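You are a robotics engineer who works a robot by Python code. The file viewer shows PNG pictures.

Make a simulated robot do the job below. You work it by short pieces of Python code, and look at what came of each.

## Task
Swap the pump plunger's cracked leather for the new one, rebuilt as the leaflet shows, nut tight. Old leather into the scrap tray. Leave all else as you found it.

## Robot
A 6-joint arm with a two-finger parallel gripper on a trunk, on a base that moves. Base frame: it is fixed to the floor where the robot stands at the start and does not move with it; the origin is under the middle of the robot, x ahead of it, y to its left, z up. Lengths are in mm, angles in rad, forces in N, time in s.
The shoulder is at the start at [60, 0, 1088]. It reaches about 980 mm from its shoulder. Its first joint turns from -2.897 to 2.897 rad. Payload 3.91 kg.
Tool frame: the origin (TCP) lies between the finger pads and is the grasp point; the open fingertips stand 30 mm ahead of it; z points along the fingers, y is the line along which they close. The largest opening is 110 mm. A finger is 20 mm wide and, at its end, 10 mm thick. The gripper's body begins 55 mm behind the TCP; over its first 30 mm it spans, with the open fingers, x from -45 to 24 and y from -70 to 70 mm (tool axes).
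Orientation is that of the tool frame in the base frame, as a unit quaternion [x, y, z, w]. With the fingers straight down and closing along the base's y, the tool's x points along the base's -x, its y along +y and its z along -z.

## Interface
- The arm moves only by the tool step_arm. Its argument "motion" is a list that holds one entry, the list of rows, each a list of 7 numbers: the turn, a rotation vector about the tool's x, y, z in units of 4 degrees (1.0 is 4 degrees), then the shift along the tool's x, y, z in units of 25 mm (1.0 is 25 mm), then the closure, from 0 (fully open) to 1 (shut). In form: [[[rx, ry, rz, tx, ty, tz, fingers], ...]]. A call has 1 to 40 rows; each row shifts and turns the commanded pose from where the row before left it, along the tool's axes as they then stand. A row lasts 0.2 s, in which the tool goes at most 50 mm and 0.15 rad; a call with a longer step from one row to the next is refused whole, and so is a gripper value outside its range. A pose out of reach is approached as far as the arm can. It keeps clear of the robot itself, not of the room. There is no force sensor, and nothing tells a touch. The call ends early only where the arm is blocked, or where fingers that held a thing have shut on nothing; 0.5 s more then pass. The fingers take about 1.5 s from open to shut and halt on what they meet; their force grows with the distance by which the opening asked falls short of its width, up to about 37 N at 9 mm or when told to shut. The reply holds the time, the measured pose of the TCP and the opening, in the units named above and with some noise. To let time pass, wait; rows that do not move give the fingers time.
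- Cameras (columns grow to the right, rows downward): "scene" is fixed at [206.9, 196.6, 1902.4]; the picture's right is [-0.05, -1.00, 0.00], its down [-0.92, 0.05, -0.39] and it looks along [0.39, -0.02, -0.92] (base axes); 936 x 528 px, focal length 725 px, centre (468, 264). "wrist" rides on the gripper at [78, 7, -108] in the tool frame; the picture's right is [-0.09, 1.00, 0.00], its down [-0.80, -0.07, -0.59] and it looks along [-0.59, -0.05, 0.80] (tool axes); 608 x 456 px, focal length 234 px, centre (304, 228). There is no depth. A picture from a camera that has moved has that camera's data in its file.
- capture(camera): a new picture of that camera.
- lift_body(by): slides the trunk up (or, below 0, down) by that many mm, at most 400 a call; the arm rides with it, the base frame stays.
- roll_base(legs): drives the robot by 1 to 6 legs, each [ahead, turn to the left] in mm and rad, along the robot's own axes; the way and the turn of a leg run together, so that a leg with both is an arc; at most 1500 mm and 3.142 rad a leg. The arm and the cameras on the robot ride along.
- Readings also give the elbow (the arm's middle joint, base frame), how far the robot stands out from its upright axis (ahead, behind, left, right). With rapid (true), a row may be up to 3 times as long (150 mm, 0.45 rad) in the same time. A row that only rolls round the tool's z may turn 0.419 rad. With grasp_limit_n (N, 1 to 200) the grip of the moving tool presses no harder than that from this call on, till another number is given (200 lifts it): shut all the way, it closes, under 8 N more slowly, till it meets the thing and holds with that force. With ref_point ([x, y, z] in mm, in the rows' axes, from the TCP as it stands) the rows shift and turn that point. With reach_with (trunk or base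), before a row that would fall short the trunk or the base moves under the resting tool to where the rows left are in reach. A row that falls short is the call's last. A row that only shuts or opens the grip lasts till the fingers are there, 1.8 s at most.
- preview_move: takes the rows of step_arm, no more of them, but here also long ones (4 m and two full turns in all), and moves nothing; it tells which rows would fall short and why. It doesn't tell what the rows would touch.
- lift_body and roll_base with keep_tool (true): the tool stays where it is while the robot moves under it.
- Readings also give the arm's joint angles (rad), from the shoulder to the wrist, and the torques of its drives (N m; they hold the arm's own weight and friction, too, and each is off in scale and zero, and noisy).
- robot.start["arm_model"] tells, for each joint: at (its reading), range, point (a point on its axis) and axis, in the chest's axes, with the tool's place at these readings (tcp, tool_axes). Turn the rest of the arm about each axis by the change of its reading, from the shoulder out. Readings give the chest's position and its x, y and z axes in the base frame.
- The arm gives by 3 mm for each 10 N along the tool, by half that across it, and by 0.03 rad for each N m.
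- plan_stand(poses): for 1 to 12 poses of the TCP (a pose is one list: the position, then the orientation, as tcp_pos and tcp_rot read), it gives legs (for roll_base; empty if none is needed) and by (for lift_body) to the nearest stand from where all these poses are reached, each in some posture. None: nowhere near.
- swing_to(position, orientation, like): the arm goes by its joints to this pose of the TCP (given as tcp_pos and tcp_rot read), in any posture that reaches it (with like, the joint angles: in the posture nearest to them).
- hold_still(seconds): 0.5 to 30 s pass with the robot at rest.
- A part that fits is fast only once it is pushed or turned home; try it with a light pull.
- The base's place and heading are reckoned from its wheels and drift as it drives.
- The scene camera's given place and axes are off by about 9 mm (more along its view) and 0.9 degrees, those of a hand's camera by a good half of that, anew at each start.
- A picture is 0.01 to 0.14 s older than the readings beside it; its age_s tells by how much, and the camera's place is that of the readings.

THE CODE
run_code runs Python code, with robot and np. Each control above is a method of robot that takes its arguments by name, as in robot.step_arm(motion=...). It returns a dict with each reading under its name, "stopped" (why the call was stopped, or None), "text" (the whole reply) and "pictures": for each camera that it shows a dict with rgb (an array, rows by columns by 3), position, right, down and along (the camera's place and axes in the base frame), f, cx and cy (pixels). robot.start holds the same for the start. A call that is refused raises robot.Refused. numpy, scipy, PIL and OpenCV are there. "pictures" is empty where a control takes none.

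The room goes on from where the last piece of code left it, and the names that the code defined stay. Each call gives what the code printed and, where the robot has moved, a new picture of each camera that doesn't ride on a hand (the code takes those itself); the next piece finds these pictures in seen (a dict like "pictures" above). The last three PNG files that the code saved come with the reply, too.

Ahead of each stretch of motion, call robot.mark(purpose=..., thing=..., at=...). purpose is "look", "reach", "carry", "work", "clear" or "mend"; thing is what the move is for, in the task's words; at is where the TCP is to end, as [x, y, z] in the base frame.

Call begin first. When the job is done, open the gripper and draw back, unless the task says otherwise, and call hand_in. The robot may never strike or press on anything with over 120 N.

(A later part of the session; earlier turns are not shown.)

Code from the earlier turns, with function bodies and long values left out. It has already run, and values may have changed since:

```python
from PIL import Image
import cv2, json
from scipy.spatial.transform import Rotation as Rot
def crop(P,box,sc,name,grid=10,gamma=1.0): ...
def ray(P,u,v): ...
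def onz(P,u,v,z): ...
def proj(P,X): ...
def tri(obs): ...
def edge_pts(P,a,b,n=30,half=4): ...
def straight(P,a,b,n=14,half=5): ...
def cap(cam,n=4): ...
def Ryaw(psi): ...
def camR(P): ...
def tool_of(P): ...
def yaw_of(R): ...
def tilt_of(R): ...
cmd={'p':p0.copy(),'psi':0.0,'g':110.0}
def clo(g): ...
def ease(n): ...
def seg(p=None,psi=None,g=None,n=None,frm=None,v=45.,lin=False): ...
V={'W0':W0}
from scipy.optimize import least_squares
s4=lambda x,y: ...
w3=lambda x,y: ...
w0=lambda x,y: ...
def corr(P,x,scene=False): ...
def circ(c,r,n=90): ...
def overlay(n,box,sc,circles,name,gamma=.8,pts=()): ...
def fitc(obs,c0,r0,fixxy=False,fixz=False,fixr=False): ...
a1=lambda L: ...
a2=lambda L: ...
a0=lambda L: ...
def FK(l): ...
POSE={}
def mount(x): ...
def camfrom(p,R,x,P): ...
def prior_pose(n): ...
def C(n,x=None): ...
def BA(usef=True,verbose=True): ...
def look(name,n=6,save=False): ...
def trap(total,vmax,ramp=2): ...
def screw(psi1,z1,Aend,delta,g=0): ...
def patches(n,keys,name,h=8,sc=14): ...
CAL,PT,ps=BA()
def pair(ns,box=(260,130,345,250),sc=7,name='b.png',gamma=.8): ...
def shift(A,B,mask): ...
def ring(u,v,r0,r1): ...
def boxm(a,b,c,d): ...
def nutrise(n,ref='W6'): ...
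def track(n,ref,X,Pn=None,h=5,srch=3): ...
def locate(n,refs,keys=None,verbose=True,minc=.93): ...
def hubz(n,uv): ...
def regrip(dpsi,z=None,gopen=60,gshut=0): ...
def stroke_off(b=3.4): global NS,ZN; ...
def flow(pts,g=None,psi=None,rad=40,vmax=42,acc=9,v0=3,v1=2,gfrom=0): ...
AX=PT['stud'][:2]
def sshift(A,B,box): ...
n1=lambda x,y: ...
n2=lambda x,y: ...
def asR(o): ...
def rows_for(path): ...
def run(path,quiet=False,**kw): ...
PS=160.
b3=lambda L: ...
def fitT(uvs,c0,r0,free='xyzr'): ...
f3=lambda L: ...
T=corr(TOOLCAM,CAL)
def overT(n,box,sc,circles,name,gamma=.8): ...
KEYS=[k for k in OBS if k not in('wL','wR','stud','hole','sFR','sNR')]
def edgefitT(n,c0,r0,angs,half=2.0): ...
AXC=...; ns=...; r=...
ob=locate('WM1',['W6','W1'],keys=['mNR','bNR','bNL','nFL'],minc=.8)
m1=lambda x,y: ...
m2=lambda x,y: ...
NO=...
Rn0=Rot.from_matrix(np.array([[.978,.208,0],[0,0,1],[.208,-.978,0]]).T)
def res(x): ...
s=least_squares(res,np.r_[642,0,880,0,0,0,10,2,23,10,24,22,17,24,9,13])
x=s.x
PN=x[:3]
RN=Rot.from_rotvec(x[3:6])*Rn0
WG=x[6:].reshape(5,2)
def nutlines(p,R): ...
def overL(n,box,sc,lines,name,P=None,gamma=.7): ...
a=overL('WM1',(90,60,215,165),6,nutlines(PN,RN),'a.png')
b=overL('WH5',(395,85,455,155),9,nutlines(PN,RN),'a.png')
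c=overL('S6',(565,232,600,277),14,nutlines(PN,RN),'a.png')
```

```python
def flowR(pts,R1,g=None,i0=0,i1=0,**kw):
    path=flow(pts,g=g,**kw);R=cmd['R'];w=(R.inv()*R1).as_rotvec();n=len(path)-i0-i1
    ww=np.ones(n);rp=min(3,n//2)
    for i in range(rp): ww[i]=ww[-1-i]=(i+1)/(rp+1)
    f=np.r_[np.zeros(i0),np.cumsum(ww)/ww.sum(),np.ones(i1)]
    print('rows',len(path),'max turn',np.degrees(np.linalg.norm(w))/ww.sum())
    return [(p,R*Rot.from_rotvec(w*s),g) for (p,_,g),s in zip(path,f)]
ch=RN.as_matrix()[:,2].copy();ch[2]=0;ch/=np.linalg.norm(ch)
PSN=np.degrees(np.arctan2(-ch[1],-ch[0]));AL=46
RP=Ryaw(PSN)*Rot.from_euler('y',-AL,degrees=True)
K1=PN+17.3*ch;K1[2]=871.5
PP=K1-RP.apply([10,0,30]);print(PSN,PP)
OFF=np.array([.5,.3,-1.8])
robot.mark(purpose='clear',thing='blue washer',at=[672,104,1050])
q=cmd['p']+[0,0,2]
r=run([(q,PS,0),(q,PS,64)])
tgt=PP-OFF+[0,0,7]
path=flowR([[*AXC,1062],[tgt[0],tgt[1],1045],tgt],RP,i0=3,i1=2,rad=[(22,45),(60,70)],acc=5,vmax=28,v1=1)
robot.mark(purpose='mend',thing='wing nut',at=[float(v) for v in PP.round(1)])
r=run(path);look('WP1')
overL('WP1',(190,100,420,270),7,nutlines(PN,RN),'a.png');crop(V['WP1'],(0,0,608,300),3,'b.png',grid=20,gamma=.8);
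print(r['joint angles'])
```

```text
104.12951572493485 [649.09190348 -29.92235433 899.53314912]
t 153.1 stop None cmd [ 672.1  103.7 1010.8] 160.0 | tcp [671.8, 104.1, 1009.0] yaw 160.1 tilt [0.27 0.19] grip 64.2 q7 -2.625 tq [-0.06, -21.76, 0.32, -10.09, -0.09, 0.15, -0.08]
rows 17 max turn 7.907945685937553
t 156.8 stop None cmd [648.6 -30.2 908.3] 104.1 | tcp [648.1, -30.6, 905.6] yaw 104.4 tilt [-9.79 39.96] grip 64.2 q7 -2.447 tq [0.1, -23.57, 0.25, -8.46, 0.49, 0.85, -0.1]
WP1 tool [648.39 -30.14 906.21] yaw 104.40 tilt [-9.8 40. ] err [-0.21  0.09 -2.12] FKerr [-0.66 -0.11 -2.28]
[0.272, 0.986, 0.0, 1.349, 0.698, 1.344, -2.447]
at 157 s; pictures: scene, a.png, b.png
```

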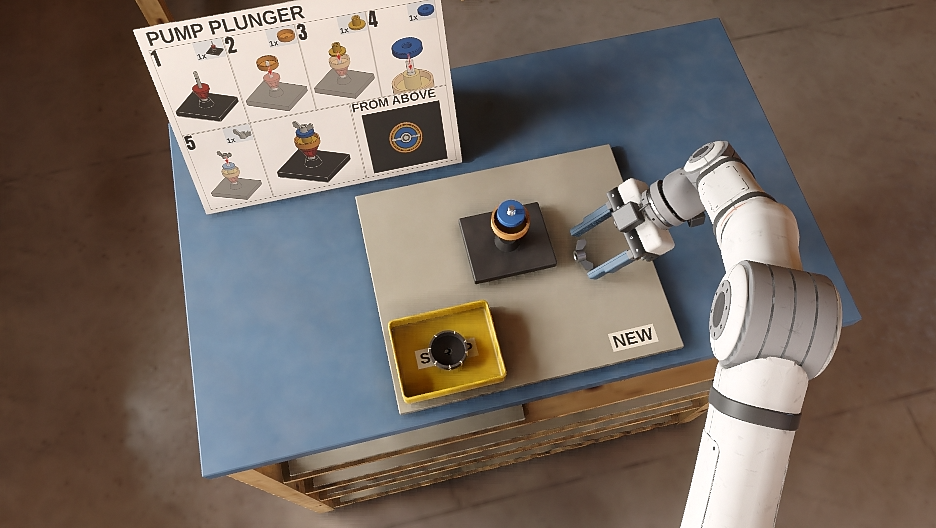

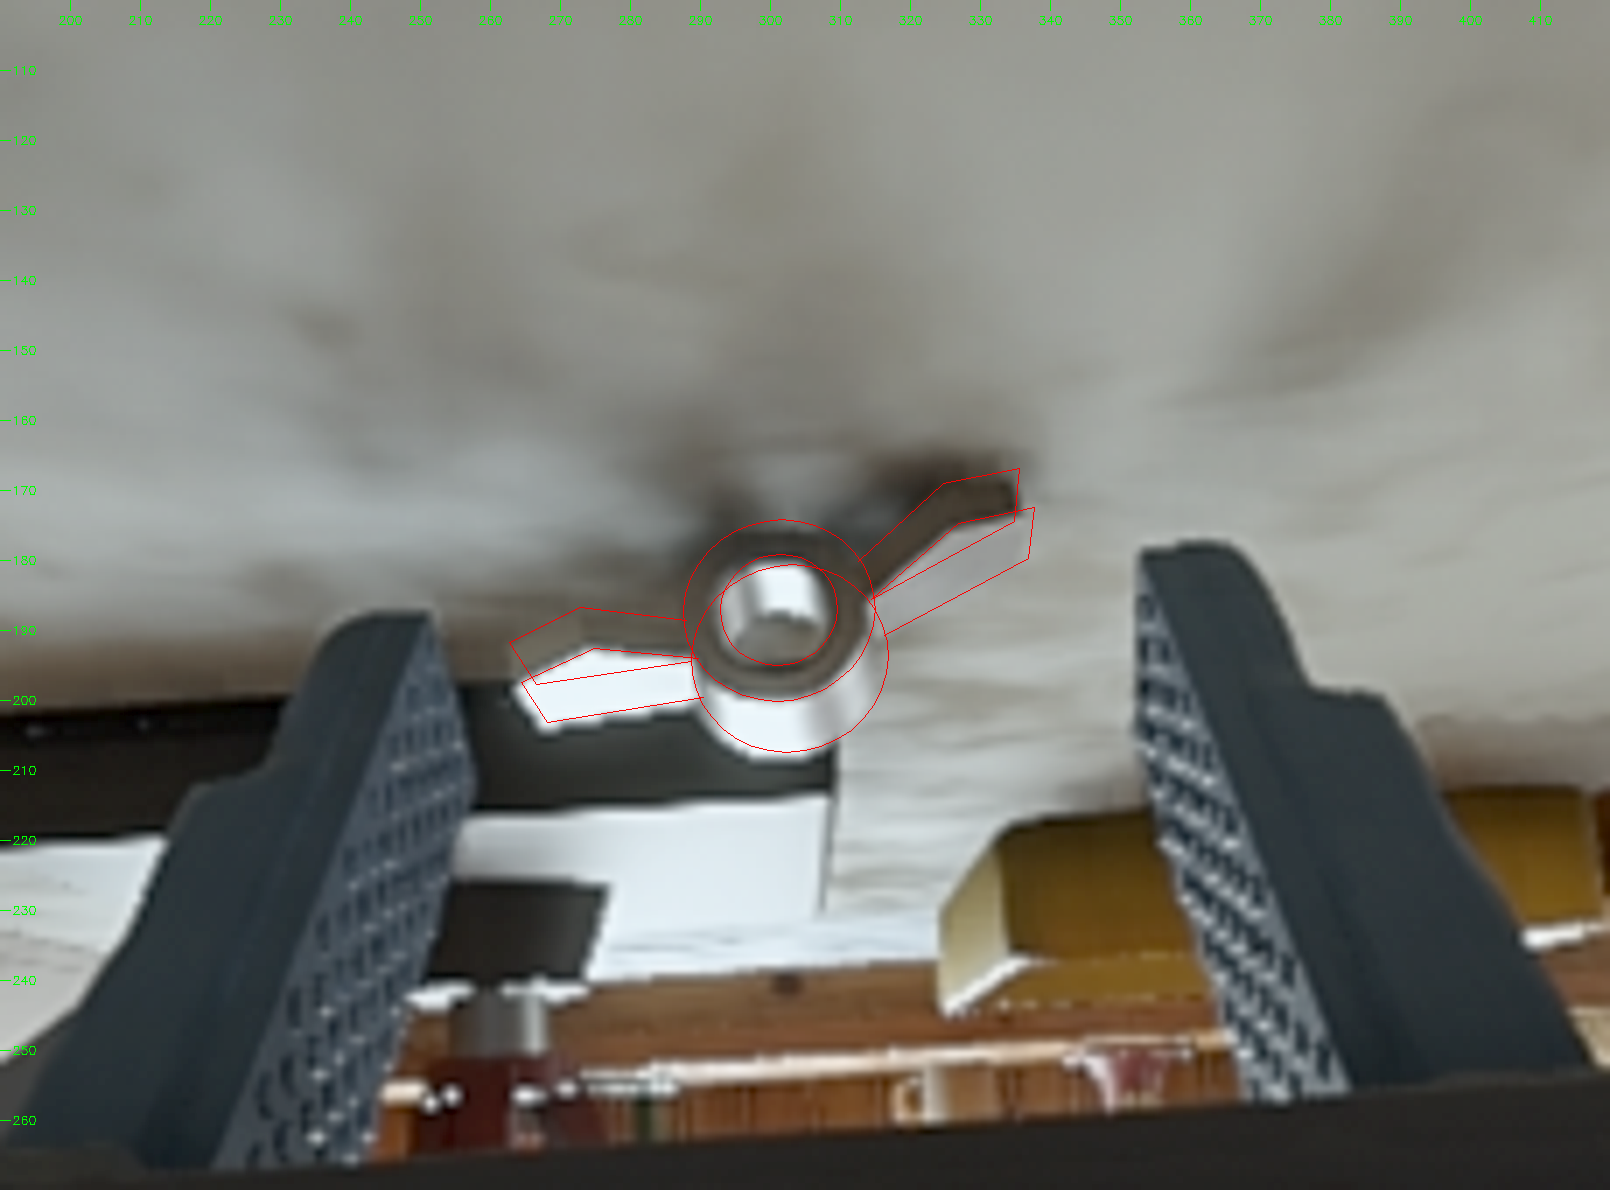

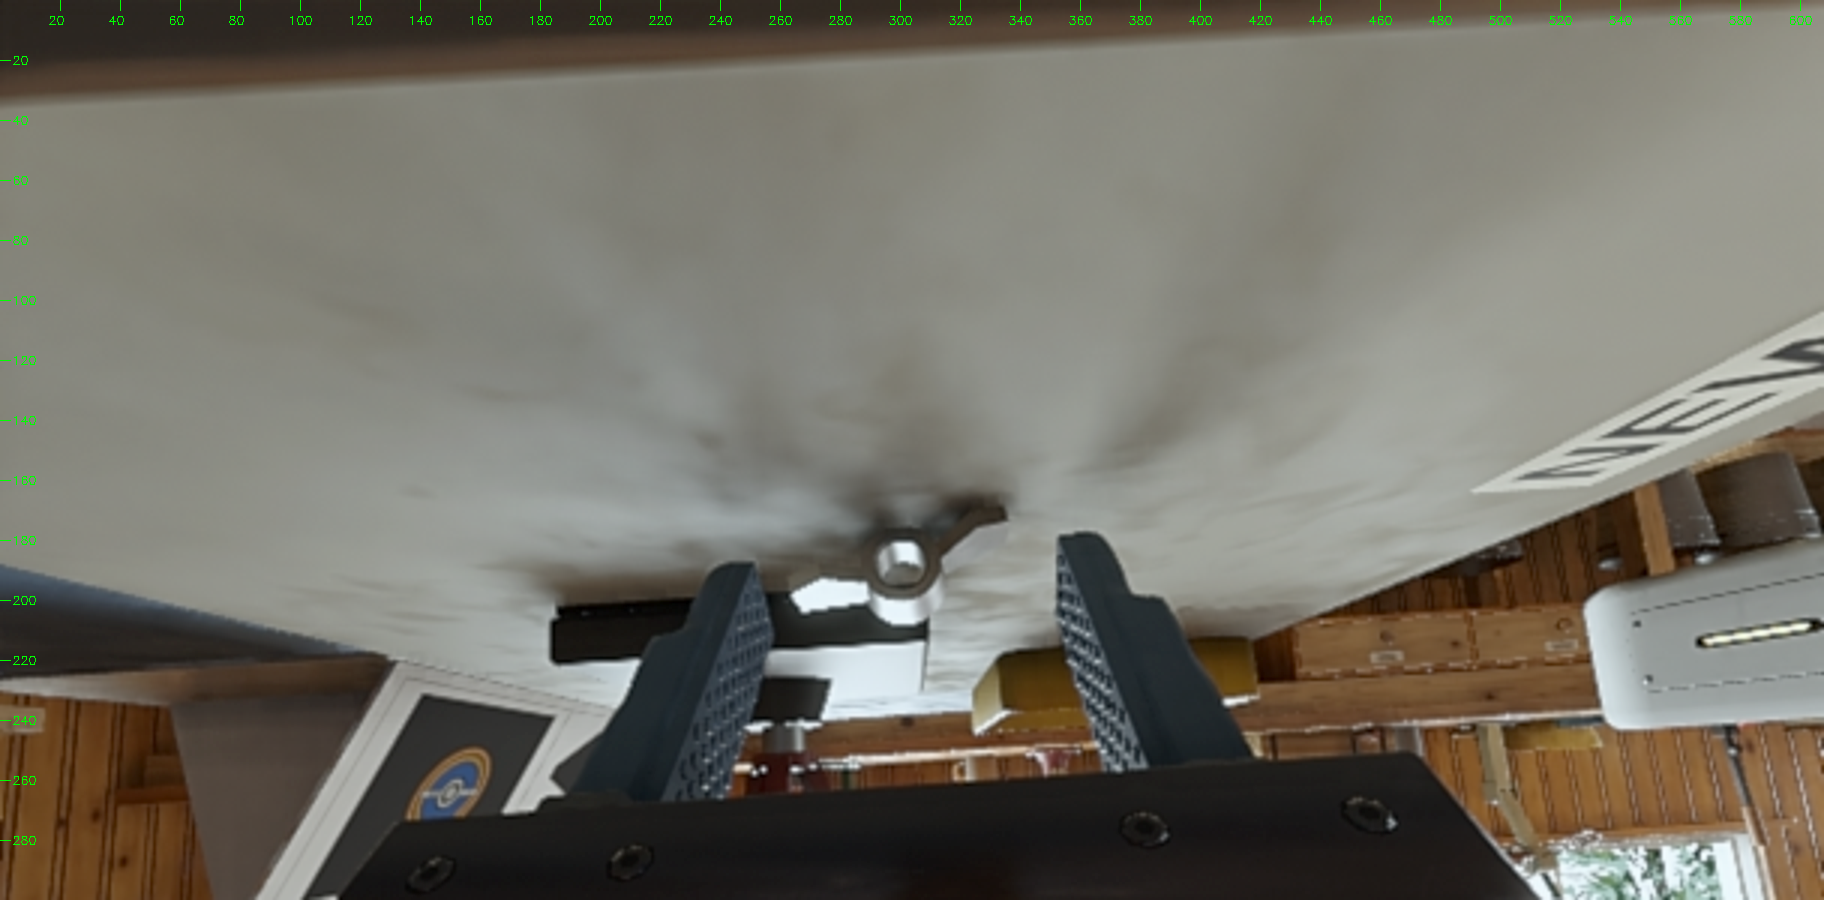

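```python
p,R=prior_pose('WP1')
pts=PN+RN.apply([[24.1,-2,10],[24,-2,21],[-24.1,2,10],[-24,2,21]]);print(R.inv().apply(pts-p).round(1),(p+R.apply([10,0,30])-K1).round(2),(p+R.apply([10,0,30])-K1)@ch)
dy=R.inv().apply(pts-p)[:,1].mean()-.1
tgt=cmd['p']+RP.apply([0,dy,0])+[0,0,-6.3]
r=run([(cmd['p']+s*(tgt-cmd['p']),RP,57) for s in ease(4)]);look('WP2')
overL('WP2',(190,100,420,270),7,nutlines(PN,RN),'a.png');
V['S7']=cap('scene',6);overL('S7',(555,215,635,290),13,nutlines(PN,RN),'b.png');
```

```text
[[  0.5 -24.4  30.7]
 [  8.7 -24.3  23.4]
 [  6.1  23.2  37. ]
 [ 14.3  23.1  29.6]] [-0.54 -0.19  6.67] 0.056416253223226846
t 158.1 stop None cmd [649.2 -30.1 902. ] 104.1 | tcp [650.0, -30.7, 899.7] yaw 104.4 tilt [-9.88 40.04] grip 57.2 q7 -2.45 tq [-0.14, -23.16, 0.3, -8.28, 0.53, 0.75, -0.08]
WP2 tool [649.41 -30.53 900.35] yaw 104.37 tilt [-9.85 40.04] err [ 0.16 -0.48 -1.69] FKerr [-0.48 -0.44 -1.66]
at 158 s; pictures: scene, a.png, b.png
```

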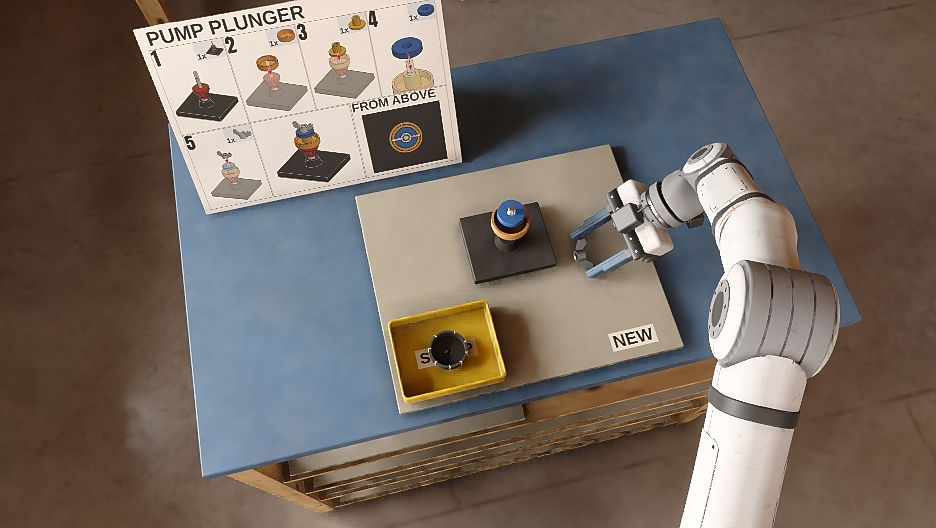

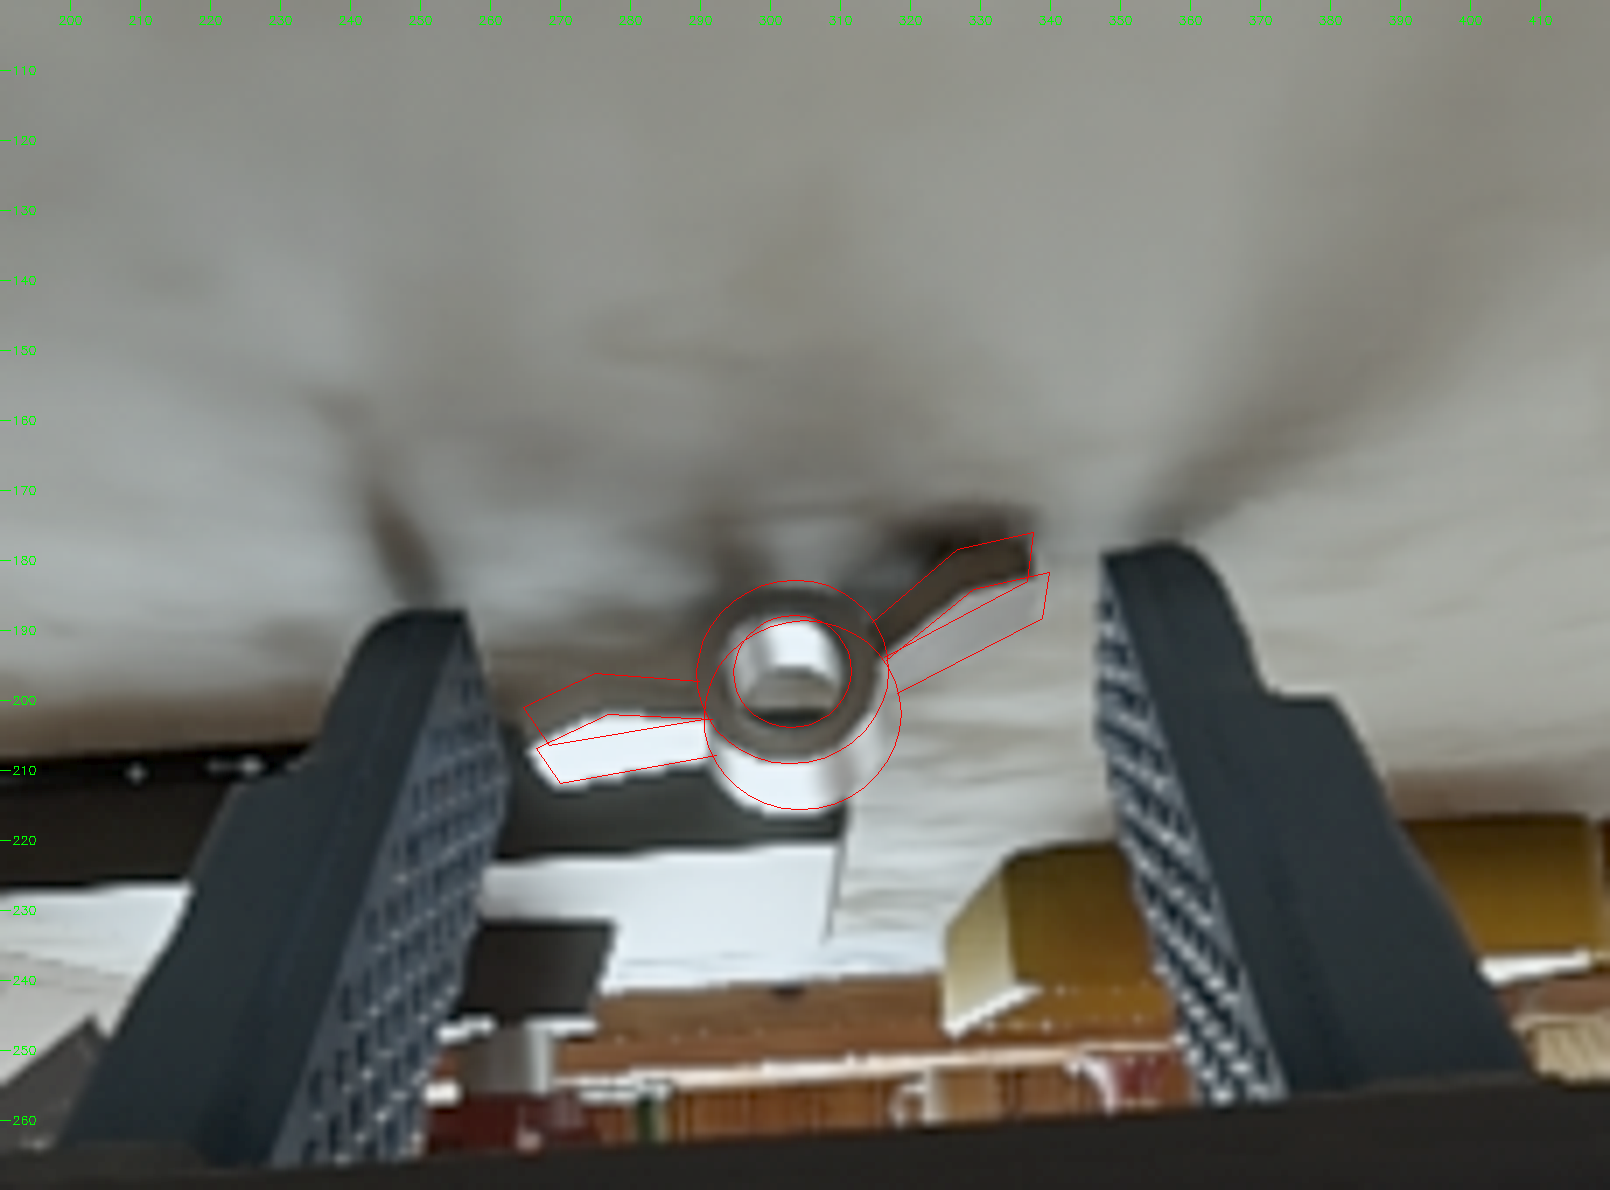

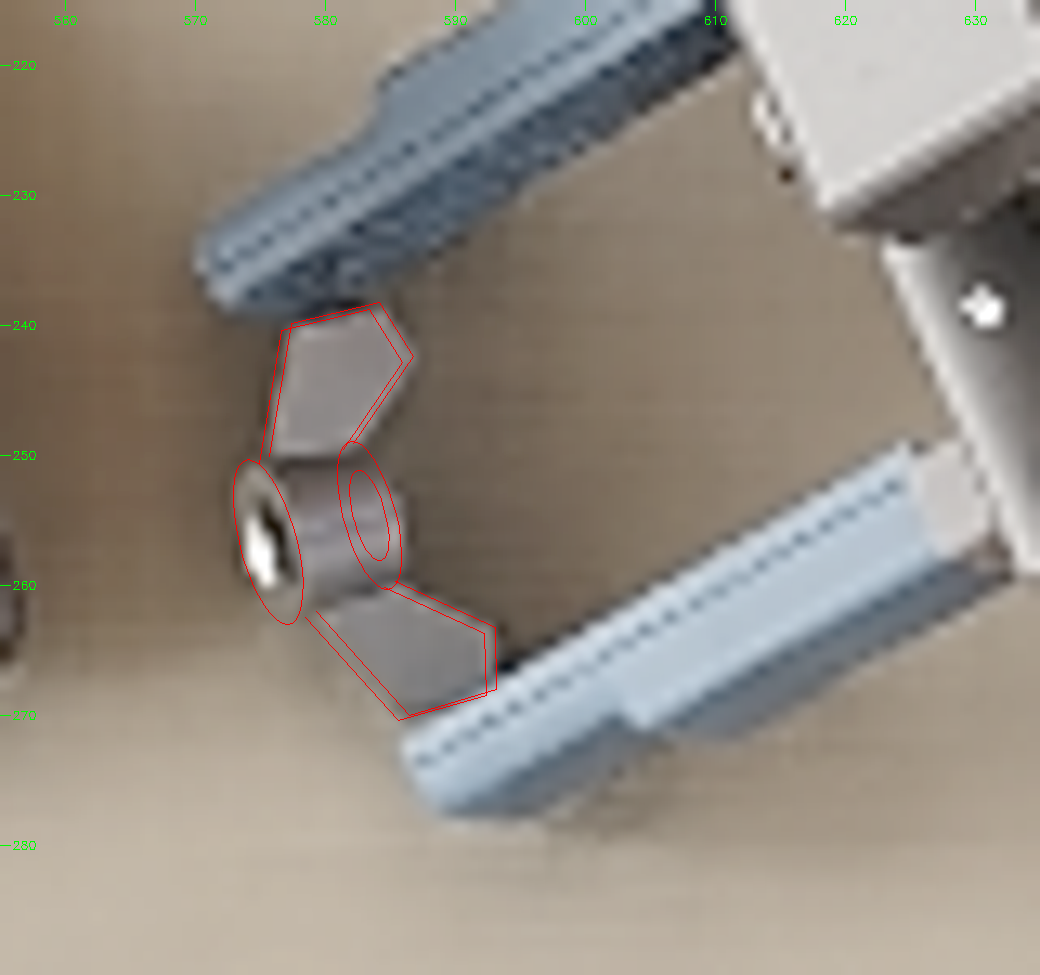

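```python
tgt=cmd['p']+[0,0,-1.0]
r=run([(tgt,RP,57),(tgt,RP,0)],grasp_limit_n=15);look('WP3')
overL('WP3',(220,140,390,250),9,nutlines(PN,RN),'a.png');
```

```text
t 159.1 stop None cmd [649.2 -30.1 901. ] 104.1 | tcp [650.3, -31.0, 899.5] yaw 104.0 tilt [-10.04  40.32] grip 46.1 q7 -2.445 tq [0.31, -21.65, 0.23, -7.36, 0.14, 0.23, -0.1]
WP3 tool [649.96 -30.49 900.18] yaw 104.02 tilt [-10.02  40.26] err [ 0.71 -0.43 -0.85] FKerr [-0.25 -0.29 -0.9 ]
at 159 s; pictures: scene, a.png
```

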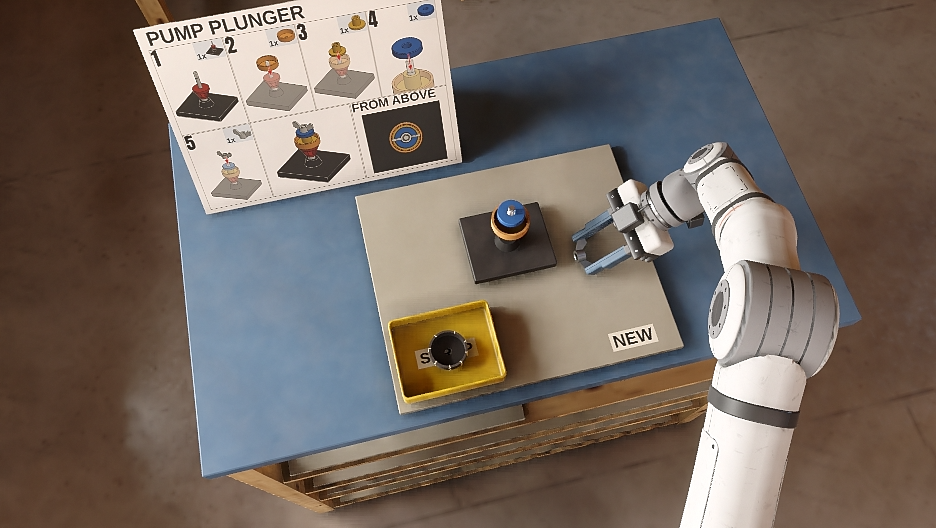

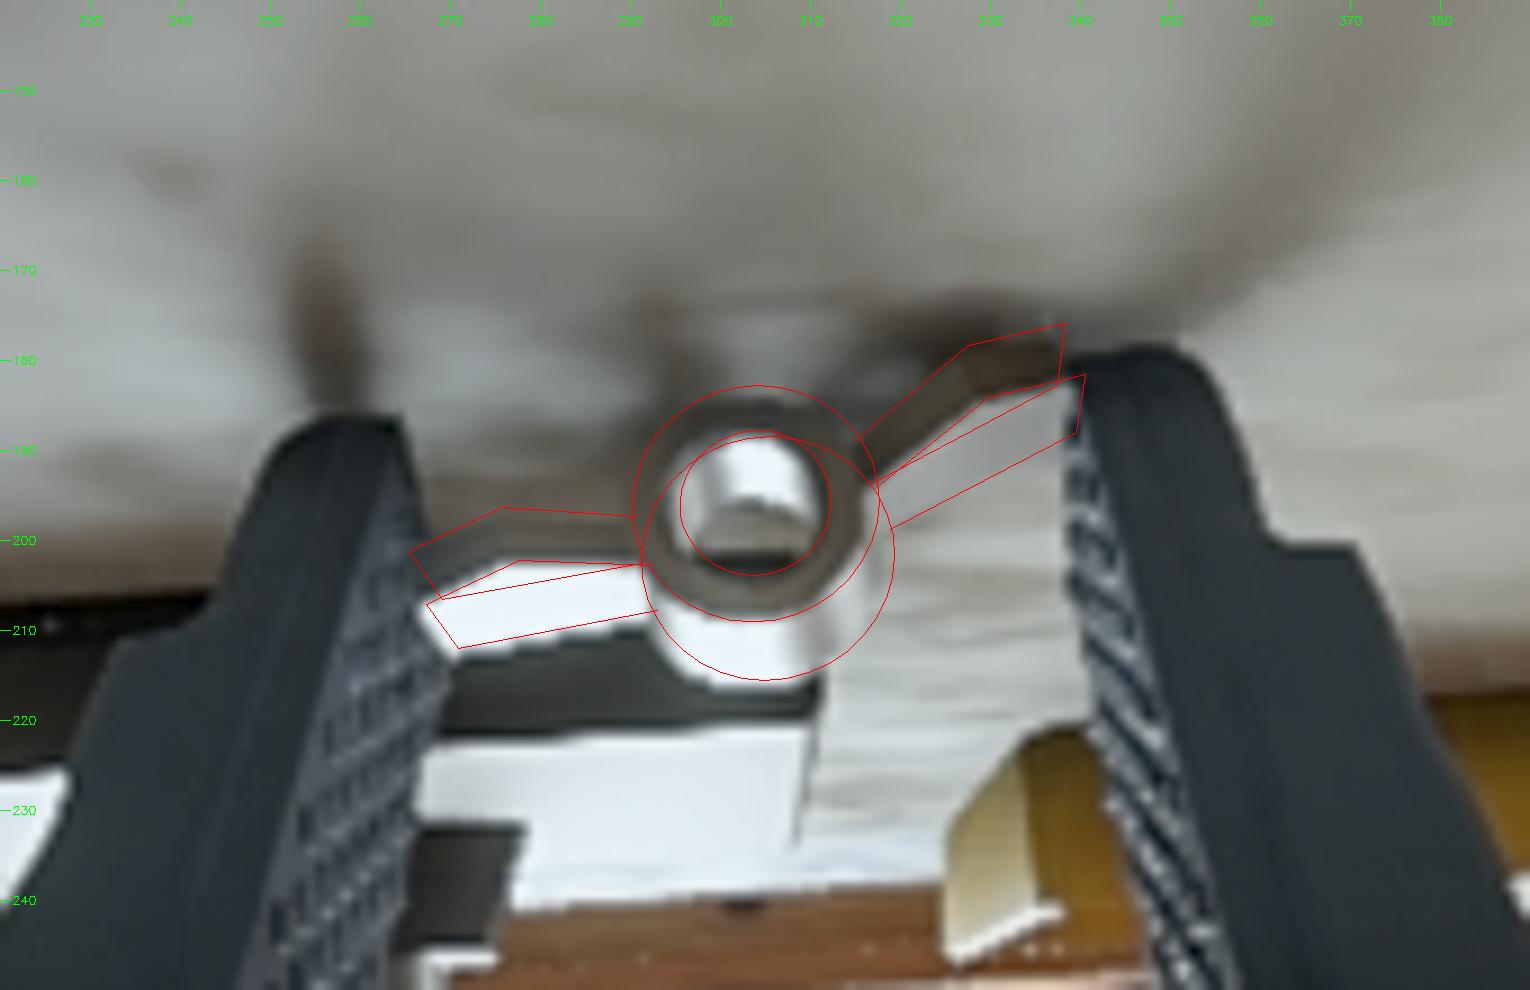

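```python
p,R=prior_pose('WP3')
Rtn=R.inv()*RN;ptn=R.inv().apply(PN-p);ptn[1]=-Rtn.apply([0,0,15])[1]
cdir=(RP*Rtn).apply([0,0,1]);ax=np.cross(cdir,[0,0,1]);ang=np.arctan2(np.linalg.norm(ax),cdir[2]);ax/=np.linalg.norm(ax)
RQ=Rot.from_rotvec(ax*ang)*RP;print(np.degrees(ang),ax)
cen=ptn+Rtn.apply([0,0,12]);c0=cmd['p']+RP.apply(cen)
NUT=np.array([570,-60.]);c1=np.r_[NUT,871.2+12+5]-OFF
n=20;path=[]
def sm(t): t=np.clip(t,0,1);return t*t*(3-2*t)
for i in range(1,n+1):
    t=i/n;c=c0+(c1-c0)*sm((t-.08)/.75);c[2]+=20*sm(t/.28)*(1-sm((t-.68)/.32))
    u=np.clip((t-.08)/.87,0,1);s=.45*u+.55*sm(u)
    Ri=Rot.from_rotvec(ax*ang*s)*RP;path.append((c-Ri.apply(cen),Ri,0))
for q,Ri,g in path: print((q+OFF+Ri.apply([[10,0,30],[-10,0,30],[-45,0,-55],[95,0,-95]]))[:,2].round(0)-871,round(min(l[:,2].min() for l in nutlines(q+OFF+Ri.apply(ptn),Ri*Rtn))-871.2,1),end=' | ')
robot.mark(purpose='mend',thing='wing nut',at=[float(v) for v in (path[-1][0]+OFF-[0,0,5]).round(1)])
r=run(path);look('WP4');print(r['joint angles'])
overL('WP4',(220,140,390,250),9,nutlines(ptn,Rtn),'a.png',P=T);crop(V['WP4'],(0,0,608,300),3,'b.png',grid=20,gamma=.8);
```

```text
93.83661968105923 [-0.96918485 -0.24633459  0.        ]
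[  2.  16. 100.  28.] 0.4 | [  6.  20. 105.  35.] 4.4 | [ 12.  25. 112.  49.] 9.1 | [ 18.  30. 119.  65.] 13.6 | [ 22.  33. 124.  82.] 16.6 | [ 24.  34. 125.  97.] 17.0 | [ 26.  33. 125. 112.] 17.0 | [ 28.  33. 124. 127.] 17.1 | [ 30.  33. 122. 142.] 17.4 | [ 32.  32. 118. 155.] 17.9 | [ 34.  32. 113. 167.] 18.6 | [ 36.  32. 107. 177.] 19.4 | [ 38.  31. 100. 184.] 20.4 | [ 39.  31.  93. 189.] 21.2 | [ 39.  28.  83. 189.] 19.9 | [ 36.  24.  71. 187.] 16.9 | [ 32.  19.  60. 182.] 13.0 | [ 28.  14.  49. 176.] 9.1 | [ 25.  10.  41. 172.] 6.3 | [ 24.   9.  40. 171.] 5.0 | t 163.4 stop None cmd [564.2 -39.5 909.2] 104.1 | tcp [564.5, -40.2, 906.6] yaw 104.0 tilt [ 11.07 -41.2 ] grip 46.1 q7 -0.539 tq [0.32, -19.06, 0.33, -5.48, -0.58, 1.0, -0.08]
WP4 tool [564.46 -39.02 906.03] yaw 103.95 tilt [ 10.99 -41.2 ] err [ 0.29  0.47 -3.16] FKerr [-0.26 -0.22 -2.83]
[-0.227, 0.716, 0.0, 2.002, -1.243, 0.906, -0.539]
at 163 s; pictures: scene, a.png, b.png
```

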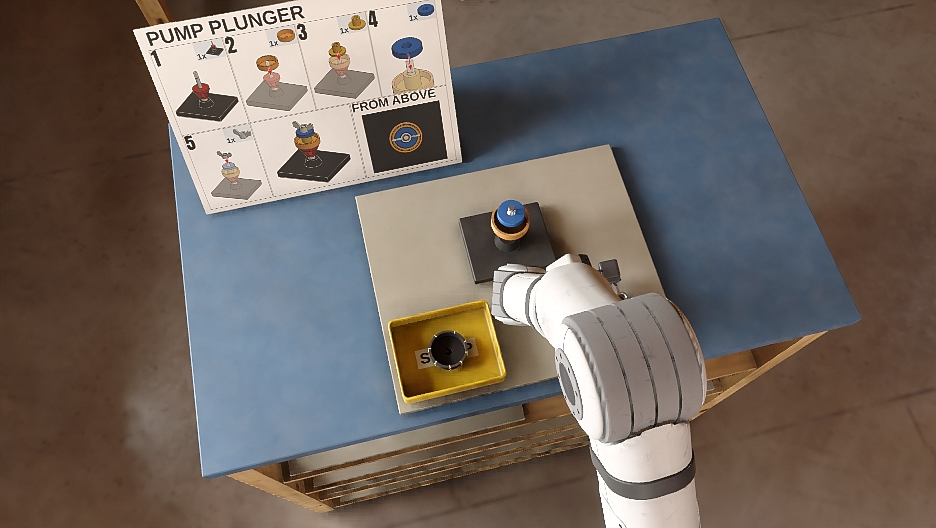

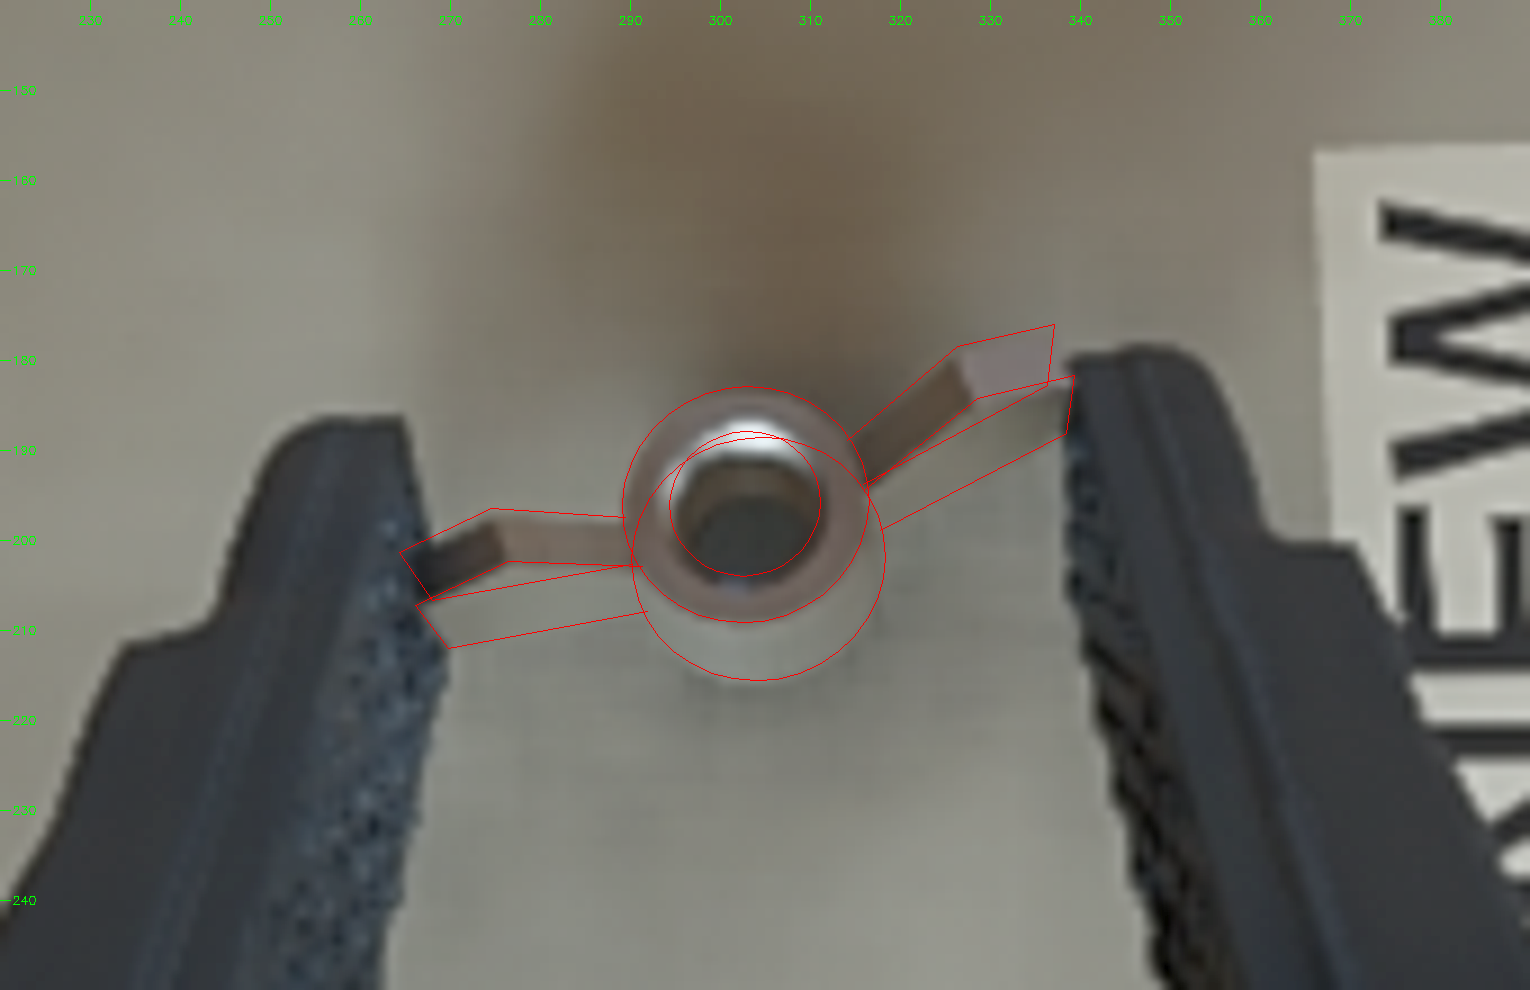

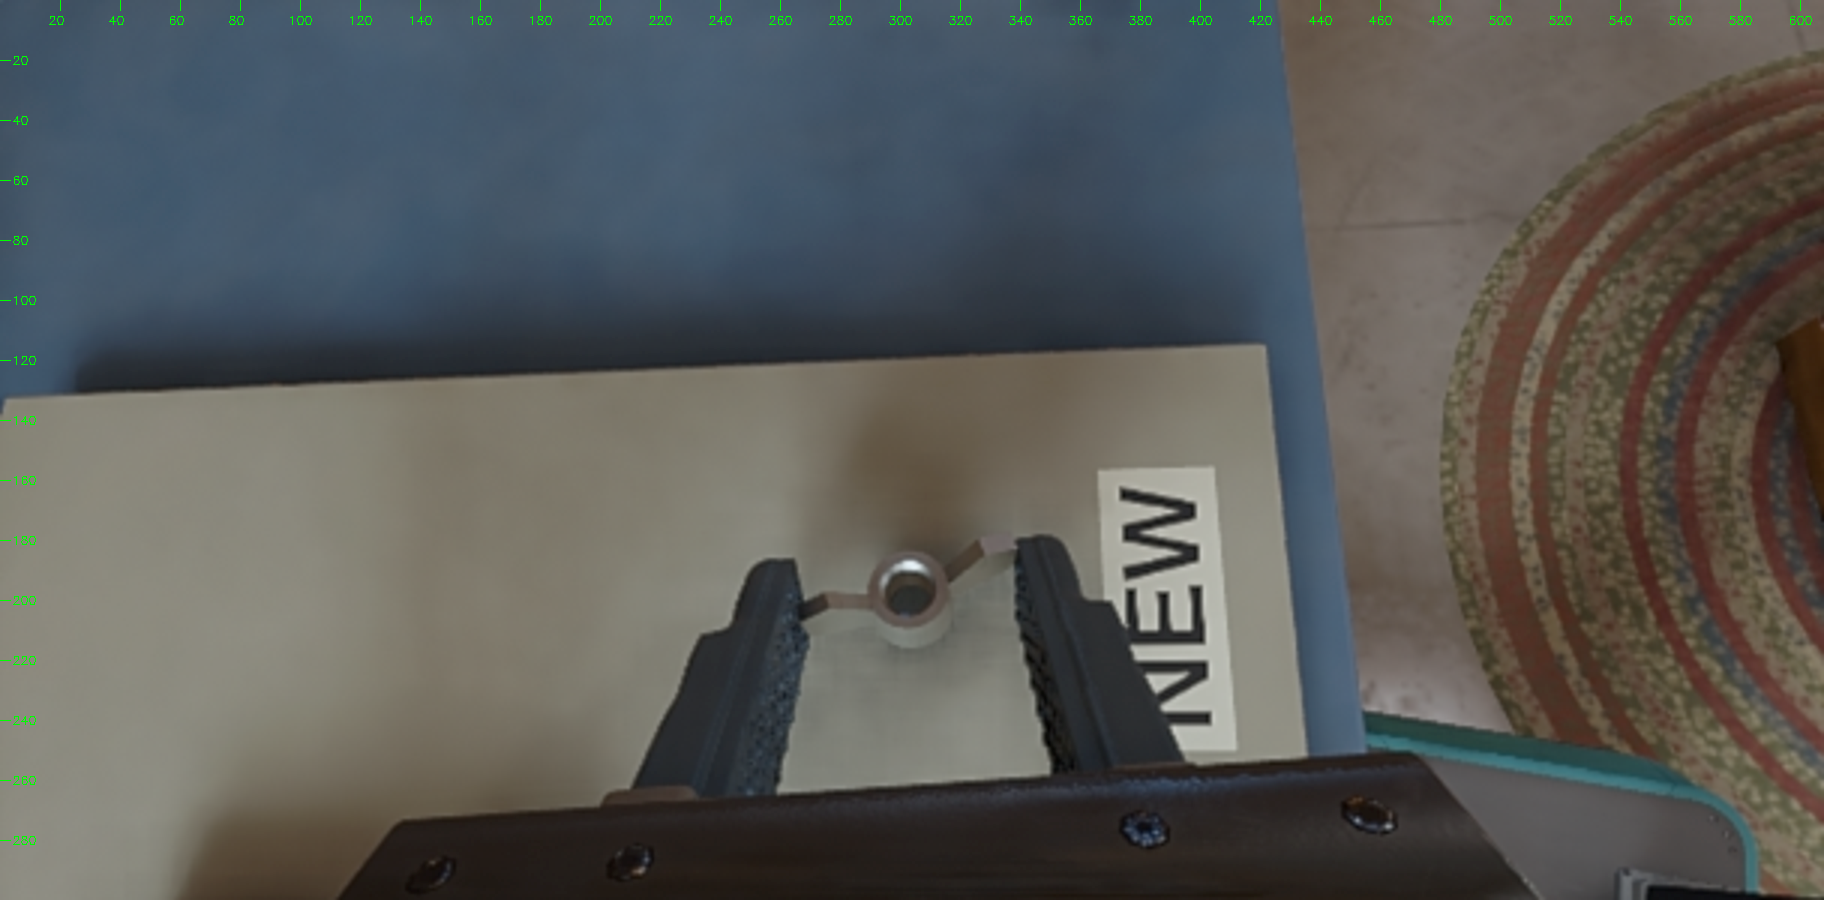

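```python
locate('WP4',['W1','W6'],keys=['nFL','nFR','nNR','nNL','mNR'],minc=.85)
p,R=POSE['WP4'];gap=(p+R.apply(ptn))[2]-871.0;print(gap,(R*Rtn).as_matrix().T.round(3))
tgt=cmd['p']-[0,0,float(np.clip(gap,3.5,5))]
r=run([(cmd['p']+s*(tgt-cmd['p']),RQ,0) for s in ease(4)]);look('WP5')
r=run([(tgt,RQ,64)]);look('WP6');locate('WP6',['W1','W6'],keys=['nFL','nFR','nNR','nNL','mNR'],minc=.85)
a=overL('WP5',(240,160,370,230),10,nutlines(ptn,Rtn),'a.png',P=T);b=overL('WP6',(240,160,370,230),10,nutlines(ptn,Rtn),'a.png',P=T);Image.fromarray(np.vstack([a,b])).save('a.png')
p,R=POSE['WP6'];print(p+R.apply(ptn),(R*Rtn).as_matrix().T.round(3))
```

```text
WP4 pose [564.47 -37.03 909.65] yaw 103.89 tilt [ 10.92 -41.24] -cmd [0.3  2.47 0.46] -FK [0.57 2.68 3.29] n 4 rms 0.19 stud in tool [  -9.48 -139.64 -140.2 ]
7.571028422411928 [[ 0.87   0.493  0.004]
 [-0.493  0.87  -0.006]
 [-0.007  0.003  1.   ]]
t 164.5 stop None cmd [564.2 -39.5 904.2] 104.1 | tcp [565.1, -41.4, 902.8] yaw 103.9 tilt [ 10.95 -41.15] grip 46.1 q7 -0.531 tq [-0.26, -17.9, 0.38, -5.84, -0.57, 0.93, -0.08]
WP5 tool [564.06 -39.82 902.45] yaw 103.95 tilt [ 10.95 -41.2 ] err [-0.12 -0.33 -1.74] FKerr [-0.65 -0.12 -1.3 ]
t 165.3 stop None cmd [564.2 -39.5 904.2] 104.1 | tcp [563.2, -40.0, 902.0] yaw 103.9 tilt [ 10.86 -41.24] grip 64.3 q7 -0.531 tq [-0.08, -19.06, 0.36, -5.19, -0.56, 1.0, -0.09]
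WP6 tool [563.46 -38.66 901.11] yaw 103.85 tilt [ 10.89 -41.25] err [-0.71  0.83 -3.08] FKerr [-0.75 -0.06 -1.84]
WP6 pose [563.8  -37.94 903.27] yaw 103.93 tilt [ 10.84 -41.32] -cmd [-0.38  1.56 -0.92] -FK [0.37 1.62 0.92] n 3 rms 0.20 stud in tool [  -4.95 -140.32 -145.25]
[569.33741307 -58.89394952 872.22068013] [[ 0.871  0.492  0.003]
 [-0.492  0.871 -0.007]
 [-0.006  0.005  1.   ]]
at 165 s; pictures: scene, a.png
```

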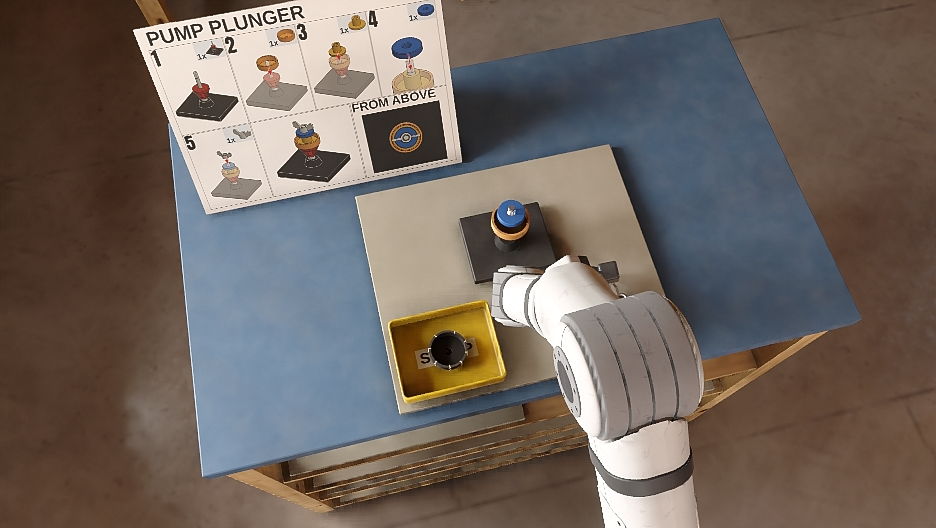

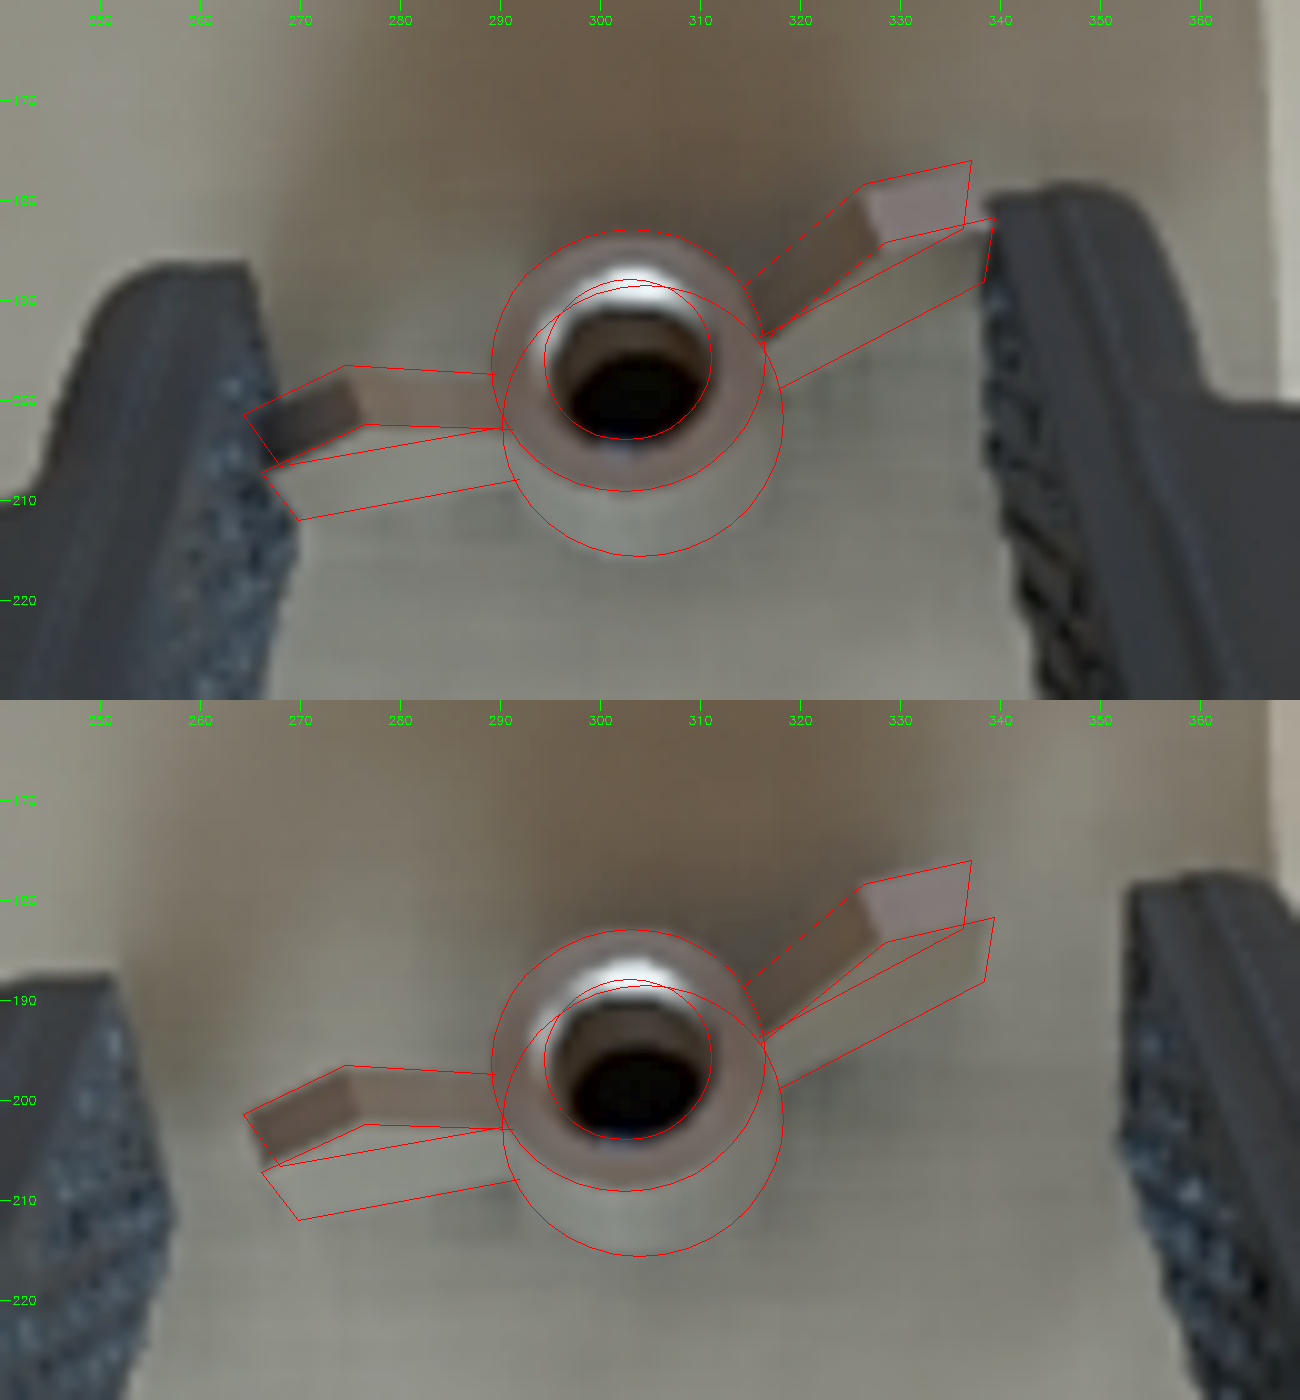

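```python
NUT=np.array([569.2,-59.6]);PSU=119.4;RU=Ryaw(PSU)
ref=np.array([0,0,26.]);c0=cmd['p']+cmd['R'].apply(ref);pU=np.r_[NUT,905.2]-np.array([.2,.2,-2]);c1=pU+RU.apply(ref)
w=(cmd['R'].inv()*RU).as_rotvec();path=[]
for s in trap(np.degrees(np.linalg.norm(w)),7):
    Ri=cmd['R']*Rot.from_rotvec(w*s);c=c0+(c1-c0)*s;c[2]+=5*np.sin(np.pi*s);path.append((c-Ri.apply(ref),Ri,64))
print([round(float((q+OFF+Ri.apply([[x,y,30] for x in(-10,10) for y in (-42,42)]))[:,2].min()-871.2),1) for q,Ri,g in path])
path[-1]=(path[-1][0],PSU,64)
robot.mark(purpose='mend',thing='wing nut',at=[569.2,-59.6,905.2])
r=run(path);look('WQ1')
RT=Rot.from_matrix(np.array([[0,-1,0],[-1,0,0],[0,0,-1.]]).T)
overL('WQ1',(240,160,370,230),11,nutlines(np.array([0,0,34.]),RT),'a.png',P=T);
```

```text
[4.1, 4.9, 6.0, 6.8, 7.1, 6.9, 6.3, 5.3, 4.6, 4.2]
t 167.7 stop None cmd [569.  -59.8 907.2] 119.4 | tcp [569.9, -61.0, 905.9] yaw 119.4 tilt [ 0.51 -0.03] grip 64.3 q7 -2.206 tq [-0.17, -18.87, 0.37, -6.86, -0.08, -0.06, -0.06]
WQ1 tool [569.84 -60.31 905.96] yaw 119.44 tilt [0.57 0.01] err [ 0.84 -0.51 -1.24] FKerr [ 0.37 -1.07 -1.1 ]
at 168 s; pictures: scene, a.png
```

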